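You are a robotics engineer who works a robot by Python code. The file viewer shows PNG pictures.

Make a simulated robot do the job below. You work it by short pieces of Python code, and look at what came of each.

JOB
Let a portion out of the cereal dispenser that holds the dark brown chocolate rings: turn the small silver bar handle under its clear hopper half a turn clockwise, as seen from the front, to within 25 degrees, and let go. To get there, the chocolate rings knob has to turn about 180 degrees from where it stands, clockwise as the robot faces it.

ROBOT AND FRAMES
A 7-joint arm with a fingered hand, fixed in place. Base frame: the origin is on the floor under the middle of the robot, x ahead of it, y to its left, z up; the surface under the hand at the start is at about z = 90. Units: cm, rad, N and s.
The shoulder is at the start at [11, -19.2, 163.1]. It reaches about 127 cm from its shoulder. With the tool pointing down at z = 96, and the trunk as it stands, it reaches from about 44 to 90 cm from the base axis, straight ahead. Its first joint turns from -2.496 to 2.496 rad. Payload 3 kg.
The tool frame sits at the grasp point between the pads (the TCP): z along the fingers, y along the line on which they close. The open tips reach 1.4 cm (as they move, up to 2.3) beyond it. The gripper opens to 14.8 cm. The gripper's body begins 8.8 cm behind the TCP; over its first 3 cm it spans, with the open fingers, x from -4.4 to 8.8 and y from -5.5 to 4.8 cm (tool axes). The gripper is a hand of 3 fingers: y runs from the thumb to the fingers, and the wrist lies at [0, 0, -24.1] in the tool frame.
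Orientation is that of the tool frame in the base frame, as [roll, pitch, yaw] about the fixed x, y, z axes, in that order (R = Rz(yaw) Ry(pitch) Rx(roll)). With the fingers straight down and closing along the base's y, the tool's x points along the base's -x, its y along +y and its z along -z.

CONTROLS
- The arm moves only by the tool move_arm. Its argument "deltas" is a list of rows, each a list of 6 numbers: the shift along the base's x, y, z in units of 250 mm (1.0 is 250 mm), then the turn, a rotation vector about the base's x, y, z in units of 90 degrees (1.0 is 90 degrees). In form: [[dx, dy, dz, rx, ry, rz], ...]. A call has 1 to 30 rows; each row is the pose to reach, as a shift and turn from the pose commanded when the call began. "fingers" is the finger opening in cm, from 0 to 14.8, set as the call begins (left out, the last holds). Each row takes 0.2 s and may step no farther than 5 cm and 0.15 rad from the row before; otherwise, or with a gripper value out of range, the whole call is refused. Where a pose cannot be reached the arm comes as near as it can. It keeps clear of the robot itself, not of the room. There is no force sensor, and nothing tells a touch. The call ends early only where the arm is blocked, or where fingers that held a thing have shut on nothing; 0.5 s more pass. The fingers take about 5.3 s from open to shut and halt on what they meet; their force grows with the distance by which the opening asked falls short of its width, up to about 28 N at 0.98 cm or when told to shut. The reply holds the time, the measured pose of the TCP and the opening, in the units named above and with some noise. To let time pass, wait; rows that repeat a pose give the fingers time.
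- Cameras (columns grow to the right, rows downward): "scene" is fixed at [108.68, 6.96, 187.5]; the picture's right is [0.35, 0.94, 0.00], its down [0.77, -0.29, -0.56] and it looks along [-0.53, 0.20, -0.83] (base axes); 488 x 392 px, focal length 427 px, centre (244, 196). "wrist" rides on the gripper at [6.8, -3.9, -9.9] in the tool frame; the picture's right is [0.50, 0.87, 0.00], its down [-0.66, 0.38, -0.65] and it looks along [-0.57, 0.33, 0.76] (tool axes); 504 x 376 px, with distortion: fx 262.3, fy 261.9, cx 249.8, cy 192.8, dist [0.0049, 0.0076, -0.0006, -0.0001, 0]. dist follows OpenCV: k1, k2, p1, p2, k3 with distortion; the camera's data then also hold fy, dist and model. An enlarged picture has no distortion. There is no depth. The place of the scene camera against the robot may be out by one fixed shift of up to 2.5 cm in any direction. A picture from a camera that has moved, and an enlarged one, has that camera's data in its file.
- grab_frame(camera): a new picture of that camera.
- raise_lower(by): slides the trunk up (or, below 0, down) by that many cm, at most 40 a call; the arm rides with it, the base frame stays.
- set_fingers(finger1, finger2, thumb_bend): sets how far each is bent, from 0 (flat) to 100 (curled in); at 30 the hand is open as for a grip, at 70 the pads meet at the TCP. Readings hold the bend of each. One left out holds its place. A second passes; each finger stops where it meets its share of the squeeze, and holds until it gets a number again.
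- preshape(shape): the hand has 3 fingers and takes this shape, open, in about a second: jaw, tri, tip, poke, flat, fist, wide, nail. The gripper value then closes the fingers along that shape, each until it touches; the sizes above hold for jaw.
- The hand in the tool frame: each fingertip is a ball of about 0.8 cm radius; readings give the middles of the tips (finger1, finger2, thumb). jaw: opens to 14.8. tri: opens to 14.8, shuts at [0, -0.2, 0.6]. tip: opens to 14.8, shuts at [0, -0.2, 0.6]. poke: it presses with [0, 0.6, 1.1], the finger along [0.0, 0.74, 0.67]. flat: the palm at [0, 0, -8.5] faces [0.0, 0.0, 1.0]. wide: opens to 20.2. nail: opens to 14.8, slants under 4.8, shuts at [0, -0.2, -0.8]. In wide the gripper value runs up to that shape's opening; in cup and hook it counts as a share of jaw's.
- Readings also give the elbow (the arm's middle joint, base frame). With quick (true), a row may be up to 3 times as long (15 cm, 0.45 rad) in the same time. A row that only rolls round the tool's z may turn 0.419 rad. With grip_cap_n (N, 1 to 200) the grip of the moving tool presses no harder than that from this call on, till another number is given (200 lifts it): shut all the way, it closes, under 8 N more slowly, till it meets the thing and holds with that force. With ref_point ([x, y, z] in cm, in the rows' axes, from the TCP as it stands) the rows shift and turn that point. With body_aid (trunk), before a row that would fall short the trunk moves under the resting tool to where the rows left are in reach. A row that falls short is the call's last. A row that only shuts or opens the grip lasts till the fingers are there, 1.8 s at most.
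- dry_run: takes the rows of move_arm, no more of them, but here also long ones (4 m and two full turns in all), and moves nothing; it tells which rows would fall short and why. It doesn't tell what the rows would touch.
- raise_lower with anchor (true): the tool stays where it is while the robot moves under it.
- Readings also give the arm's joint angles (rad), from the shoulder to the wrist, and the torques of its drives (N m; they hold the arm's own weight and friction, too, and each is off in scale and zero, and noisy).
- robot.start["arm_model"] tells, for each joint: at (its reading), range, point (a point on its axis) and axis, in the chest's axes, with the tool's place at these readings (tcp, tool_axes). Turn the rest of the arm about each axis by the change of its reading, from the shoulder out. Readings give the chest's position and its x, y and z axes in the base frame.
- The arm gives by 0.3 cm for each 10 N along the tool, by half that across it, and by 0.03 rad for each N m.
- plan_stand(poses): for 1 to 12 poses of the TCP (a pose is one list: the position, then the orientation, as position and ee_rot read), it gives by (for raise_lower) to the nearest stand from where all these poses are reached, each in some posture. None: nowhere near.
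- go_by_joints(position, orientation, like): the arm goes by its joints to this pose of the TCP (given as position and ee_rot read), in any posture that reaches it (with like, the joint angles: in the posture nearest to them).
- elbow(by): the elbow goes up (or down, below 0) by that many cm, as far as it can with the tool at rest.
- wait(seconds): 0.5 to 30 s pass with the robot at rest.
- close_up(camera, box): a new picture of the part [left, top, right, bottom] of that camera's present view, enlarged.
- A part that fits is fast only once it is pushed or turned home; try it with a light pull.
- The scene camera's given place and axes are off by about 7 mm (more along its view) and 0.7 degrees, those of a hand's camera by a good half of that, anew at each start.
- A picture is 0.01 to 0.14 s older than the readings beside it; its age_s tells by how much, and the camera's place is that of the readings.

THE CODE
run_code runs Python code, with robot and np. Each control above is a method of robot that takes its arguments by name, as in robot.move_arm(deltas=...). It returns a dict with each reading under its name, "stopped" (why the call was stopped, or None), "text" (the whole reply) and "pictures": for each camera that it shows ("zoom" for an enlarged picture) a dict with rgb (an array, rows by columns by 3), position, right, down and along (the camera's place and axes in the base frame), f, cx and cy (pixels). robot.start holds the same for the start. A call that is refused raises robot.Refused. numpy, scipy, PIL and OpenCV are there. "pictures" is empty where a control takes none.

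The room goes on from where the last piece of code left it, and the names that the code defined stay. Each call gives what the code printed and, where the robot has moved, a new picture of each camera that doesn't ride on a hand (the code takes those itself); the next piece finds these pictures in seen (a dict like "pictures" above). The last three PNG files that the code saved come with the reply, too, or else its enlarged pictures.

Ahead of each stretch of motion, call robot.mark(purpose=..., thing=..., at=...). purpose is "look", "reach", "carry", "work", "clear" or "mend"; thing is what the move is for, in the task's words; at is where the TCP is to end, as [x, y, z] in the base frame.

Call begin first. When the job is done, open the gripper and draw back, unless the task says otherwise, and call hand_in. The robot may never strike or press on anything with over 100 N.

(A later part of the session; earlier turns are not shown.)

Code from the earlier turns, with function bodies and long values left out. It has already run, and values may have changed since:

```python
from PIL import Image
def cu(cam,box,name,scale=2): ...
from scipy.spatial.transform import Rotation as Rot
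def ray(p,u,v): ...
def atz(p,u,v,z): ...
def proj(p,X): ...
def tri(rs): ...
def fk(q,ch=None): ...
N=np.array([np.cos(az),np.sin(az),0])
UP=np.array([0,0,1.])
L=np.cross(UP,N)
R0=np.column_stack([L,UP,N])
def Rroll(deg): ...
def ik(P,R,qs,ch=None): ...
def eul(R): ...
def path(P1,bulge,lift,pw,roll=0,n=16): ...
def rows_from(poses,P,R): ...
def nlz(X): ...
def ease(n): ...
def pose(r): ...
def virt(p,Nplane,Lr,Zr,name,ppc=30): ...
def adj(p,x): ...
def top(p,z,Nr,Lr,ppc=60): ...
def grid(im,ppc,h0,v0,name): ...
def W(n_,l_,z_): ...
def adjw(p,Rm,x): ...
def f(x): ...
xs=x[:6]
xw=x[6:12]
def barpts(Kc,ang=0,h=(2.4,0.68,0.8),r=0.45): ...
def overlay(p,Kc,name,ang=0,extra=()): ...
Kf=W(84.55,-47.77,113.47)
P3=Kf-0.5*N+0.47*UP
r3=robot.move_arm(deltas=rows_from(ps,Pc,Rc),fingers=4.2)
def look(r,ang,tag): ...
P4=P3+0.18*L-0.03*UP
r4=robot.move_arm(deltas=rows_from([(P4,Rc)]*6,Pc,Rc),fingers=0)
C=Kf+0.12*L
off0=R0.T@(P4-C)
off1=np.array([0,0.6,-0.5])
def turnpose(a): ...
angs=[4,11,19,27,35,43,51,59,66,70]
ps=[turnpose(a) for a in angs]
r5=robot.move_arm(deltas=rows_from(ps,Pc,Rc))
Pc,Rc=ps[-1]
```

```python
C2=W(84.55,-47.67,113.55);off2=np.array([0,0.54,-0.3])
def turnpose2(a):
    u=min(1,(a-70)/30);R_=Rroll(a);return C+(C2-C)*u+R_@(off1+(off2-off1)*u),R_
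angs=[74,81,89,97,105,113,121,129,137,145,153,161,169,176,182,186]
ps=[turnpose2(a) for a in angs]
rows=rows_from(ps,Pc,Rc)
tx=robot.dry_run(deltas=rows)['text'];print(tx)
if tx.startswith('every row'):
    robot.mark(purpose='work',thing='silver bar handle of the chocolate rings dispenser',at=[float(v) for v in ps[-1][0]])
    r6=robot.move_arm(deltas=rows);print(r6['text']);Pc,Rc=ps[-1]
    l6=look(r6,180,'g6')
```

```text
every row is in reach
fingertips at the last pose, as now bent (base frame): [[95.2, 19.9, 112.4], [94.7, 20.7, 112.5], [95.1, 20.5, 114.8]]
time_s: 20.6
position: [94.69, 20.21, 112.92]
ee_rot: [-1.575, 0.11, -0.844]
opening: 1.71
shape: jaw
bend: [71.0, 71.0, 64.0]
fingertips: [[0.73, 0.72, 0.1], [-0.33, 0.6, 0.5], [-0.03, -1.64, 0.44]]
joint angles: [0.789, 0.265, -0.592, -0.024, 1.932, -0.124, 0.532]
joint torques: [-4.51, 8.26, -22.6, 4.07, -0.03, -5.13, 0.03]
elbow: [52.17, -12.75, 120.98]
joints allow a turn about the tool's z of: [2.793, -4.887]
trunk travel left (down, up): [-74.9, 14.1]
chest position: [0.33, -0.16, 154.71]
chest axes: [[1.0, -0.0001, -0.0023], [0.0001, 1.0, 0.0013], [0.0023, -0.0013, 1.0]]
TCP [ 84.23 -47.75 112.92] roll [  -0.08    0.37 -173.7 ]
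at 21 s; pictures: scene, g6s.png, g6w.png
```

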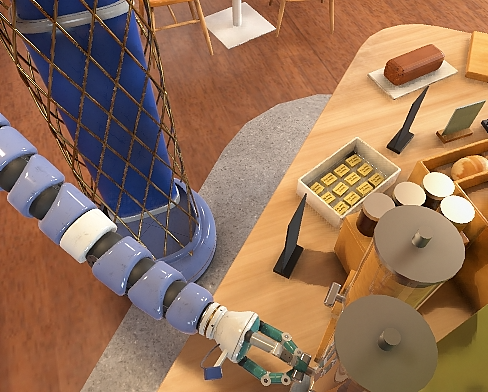

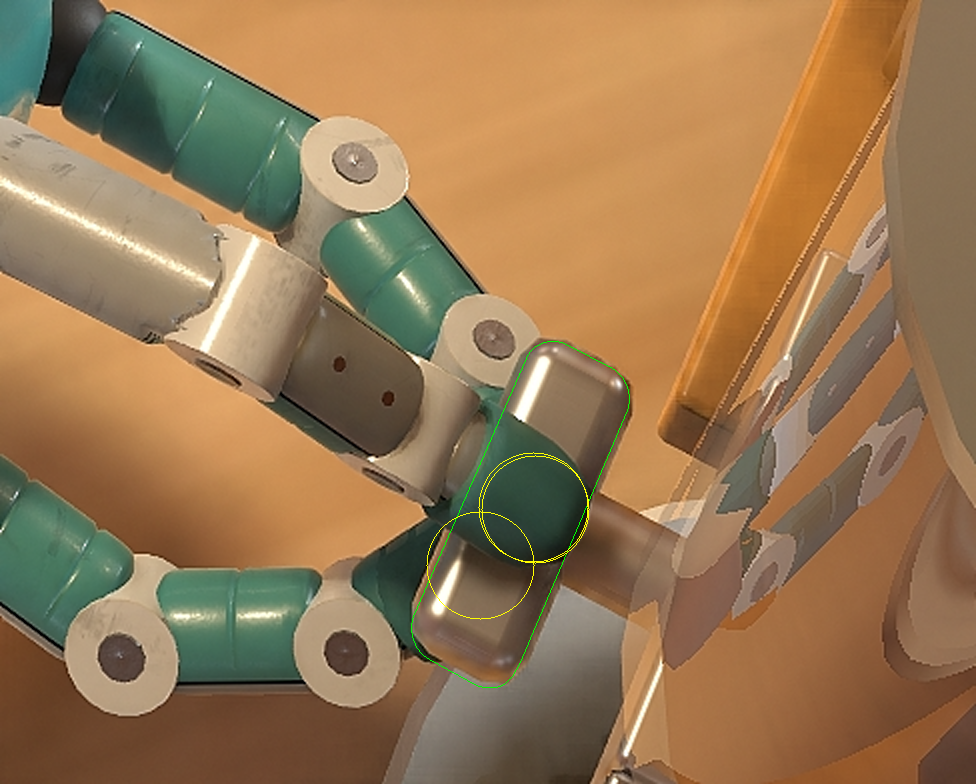

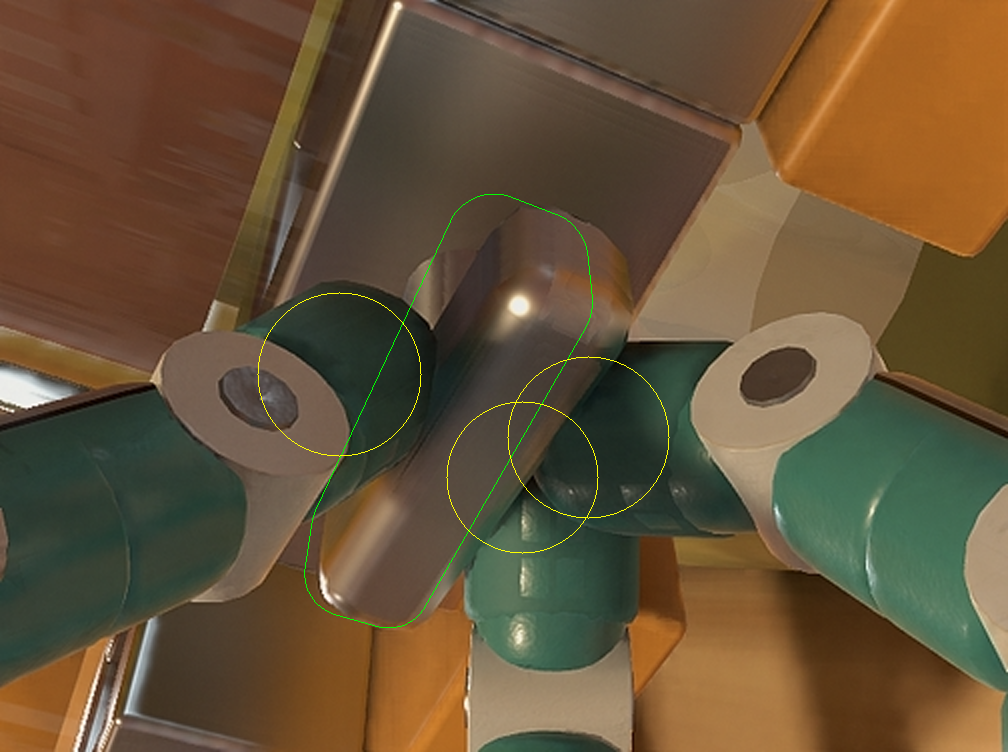

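```python
Pend=Pc-16*N+2*UP
robot.mark(purpose='clear',thing='silver bar handle of the chocolate rings dispenser',at=[float(v) for v in Pend])
r7=robot.move_arm(deltas=[[0,0,0,0,0,0]],fingers=4.6);print(r7['text'])
l7=look(r7,183,'g7')
psb=[(Pc-16*N*u+2*UP*u*u,Rc) for u in ease(12)]
print(robot.dry_run(deltas=rows_from(psb,Pc,Rc))['text'])
```

```text
time_s: 22.1
position: [94.51, 20.34, 113.23]
ee_rot: [-1.57, 0.102, -0.845]
opening: 4.68
shape: jaw
bend: [58.0, 57.0, 58.0]
fingertips: [[2.68, 1.46, 0.59], [-2.7, 1.61, 0.6], [-0.07, -3.13, 0.64]]
joint angles: [0.784, 0.265, -0.592, -0.023, 1.93, -0.124, 0.531]
joint torques: [-0.48, 10.2, -13.68, 5.67, 0.07, -0.69, -0.07]
elbow: [52.32, -12.32, 120.96]
joints allow a turn about the tool's z of: [2.793, -4.887]
trunk travel left (down, up): [-74.9, 14.1]
chest position: [0.2, -0.11, 154.64]
chest axes: [[1.0, 0.0, -0.0018], [0.0, 1.0, 0.001], [0.0018, -0.001, 1.0]]
TCP [ 84.18 -47.54 113.23] roll [   0.03   -0.07 -174.16]
every row is in reach
fingertips at the last pose, as now bent (base frame): [[84.8, 8.2, 113.4], [81.2, 12.2, 113.8], [83.3, 9.8, 118.2]]
at 22 s; pictures: scene, g7s.png, g7w.png
```

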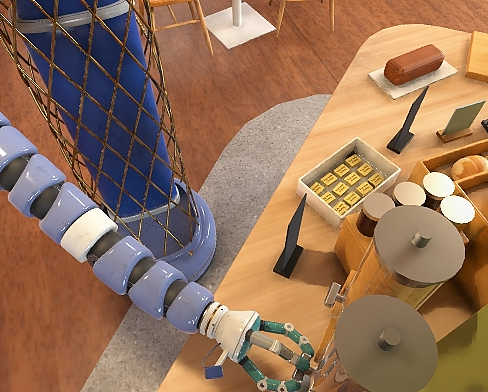

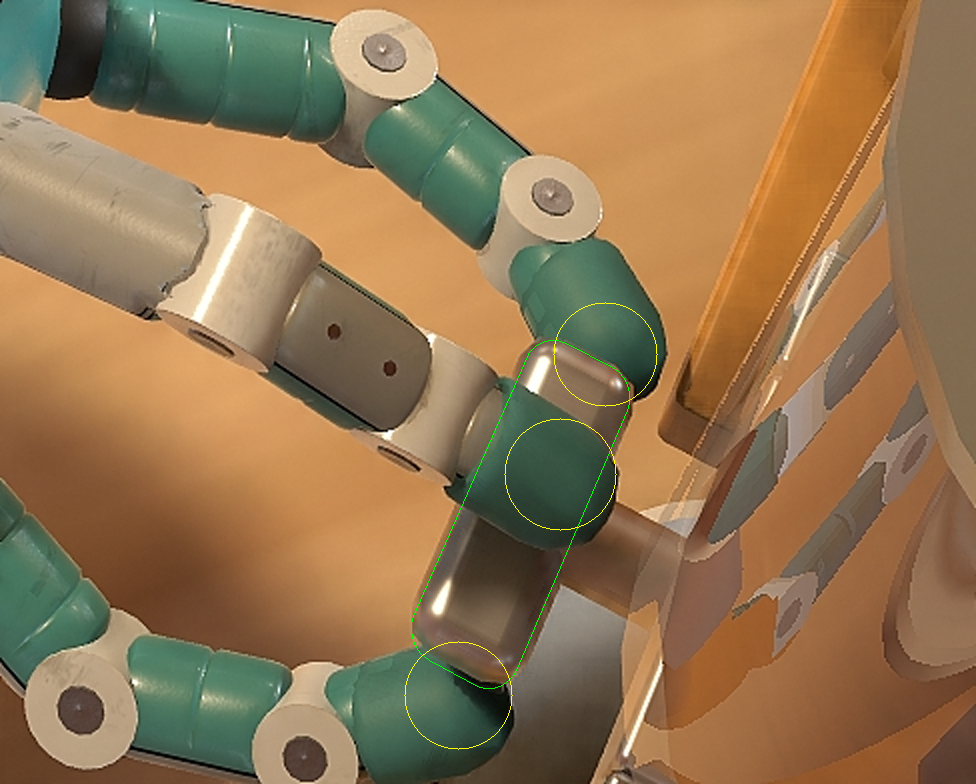

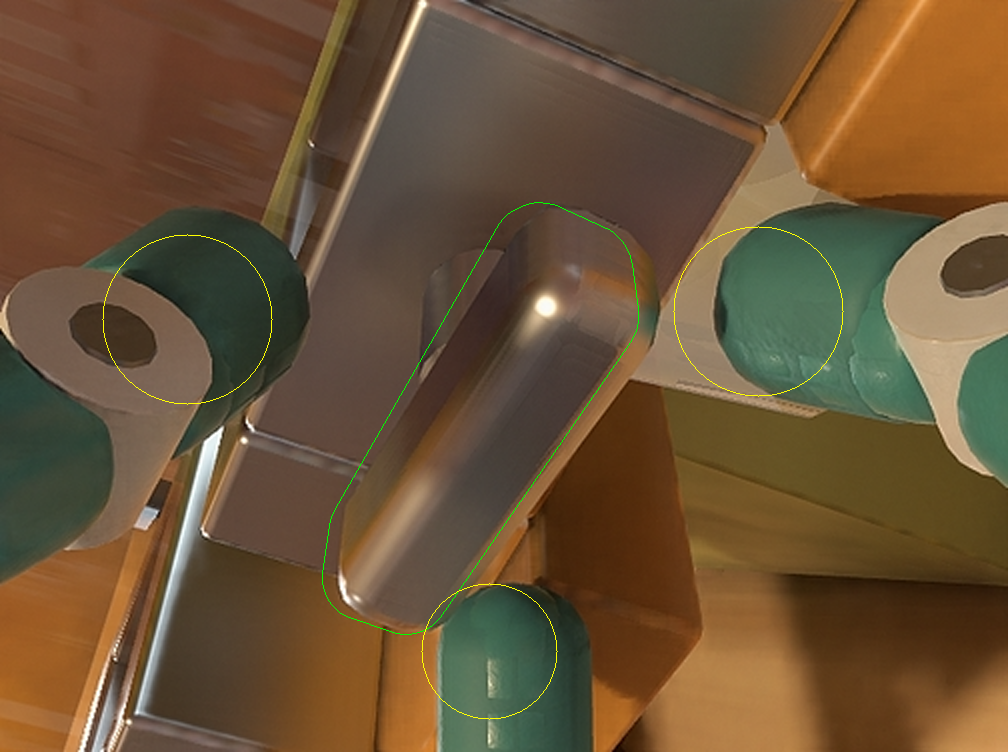

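```python
robot.mark(purpose='clear',thing='silver bar handle of the chocolate rings dispenser',at=[float(v) for v in Pend])
r8=robot.move_arm(deltas=rows_from(psb,Pc,Rc),fingers=12);print(r8['text']);Pc=psb[-1][0]
Pm,Rm=pose(r8)
w8=robot.grab_frame(camera='wrist')['pictures']['wrist']
Image.fromarray(w8['rgb']).resize((1008,752),Image.LANCZOS).save('w8.png')
c=proj(w8,Kf);print(c)
z8=robot.close_up(camera='wrist',box=[int(c[0]-70),max(0,int(c[1]-52)),int(c[0]+70),int(c[1]+52)])['pictures']['zoom']
grid(virt(adjw(z8,Rm,xw),84.2,(-54,-42),(109,118),'v8.png',60),60,-42,118,'v8.png')
z9=robot.close_up(camera='scene',box=[270,230,450,392])['pictures']['zoom']
Image.fromarray(np.hstack([np.array(Image.open('z0.png')),z9['rgb']])).save('cmp.png')
```

```text
time_s: 29.0
position: [82.63, 9.46, 115.17]
ee_rot: [-1.572, 0.1, -0.846]
opening: 11.89
shape: jaw
bend: [38.0, 38.0, 38.0]
fingertips: [[5.87, 3.4, 0.59], [-5.88, 3.42, 0.56], [0.04, -6.72, 0.59]]
joint angles: [0.227, 0.033, -0.422, 0.433, 0.599, -0.361, 1.902]
joint torques: [-0.28, 13.01, -9.78, 4.84, 1.73, 0.36, -0.06]
elbow: [35.66, -4.18, 110.39]
joints allow a turn about the tool's z of: [1.396, -6.283]
trunk travel left (down, up): [-74.9, 14.1]
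chest position: [0.17, -0.17, 154.63]
chest axes: [[1.0, 0.0, -0.0012], [0.0, 1.0, 0.0008], [0.0012, -0.0008, 1.0]]
[266.15  81.4 ]
at 29 s; pictures: scene, w8.png, v8.png, cmp.png
```

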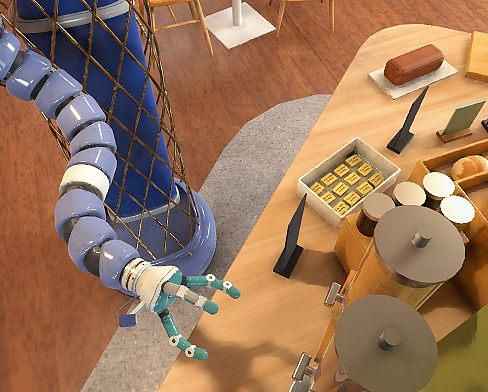

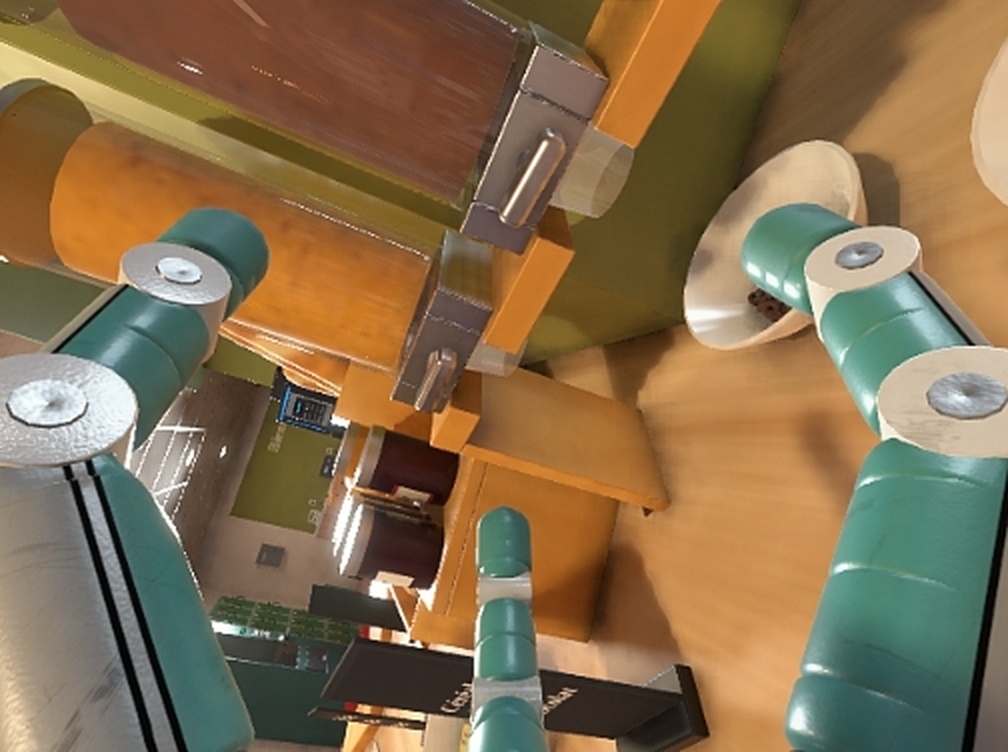

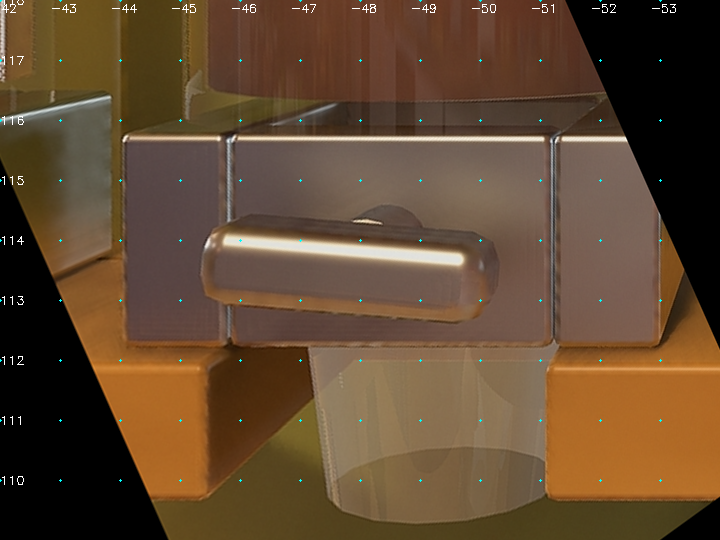

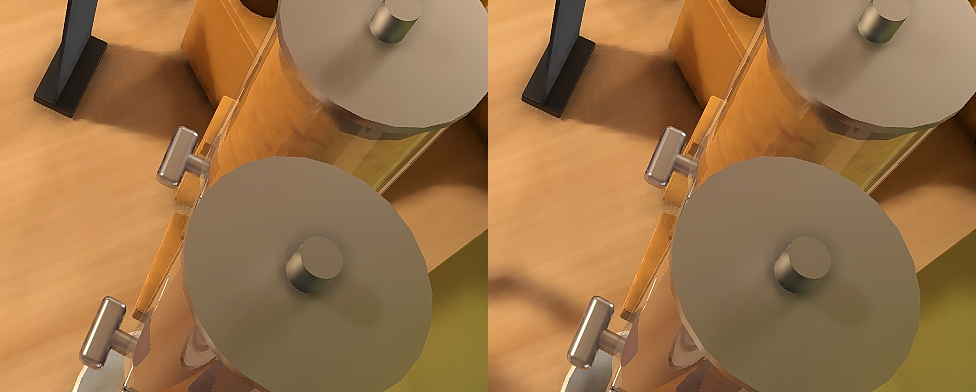

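```python
_=cu('wrist',[300,45,500,205],'bowl.png')
```

```text
bowl.png (376, 504, 3) {'f': 618.2, 'cx': -99.0, 'cy': 347.5}
at 29 s; pictures: bowl.png
```

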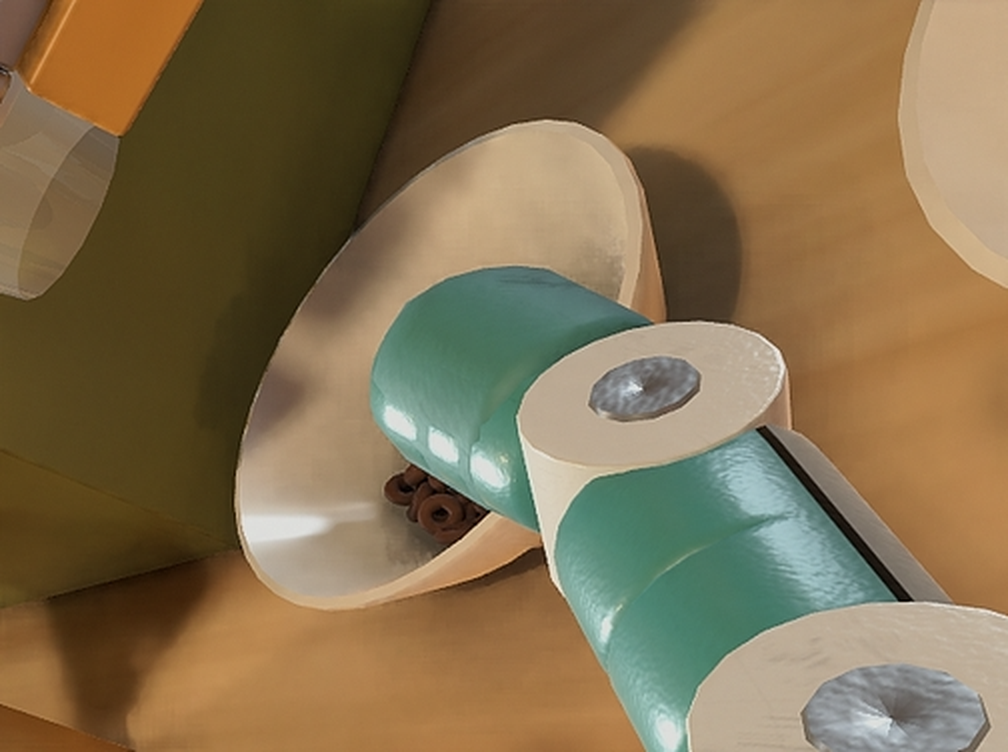

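Request:
hand_in()

```text
Handed in.
```

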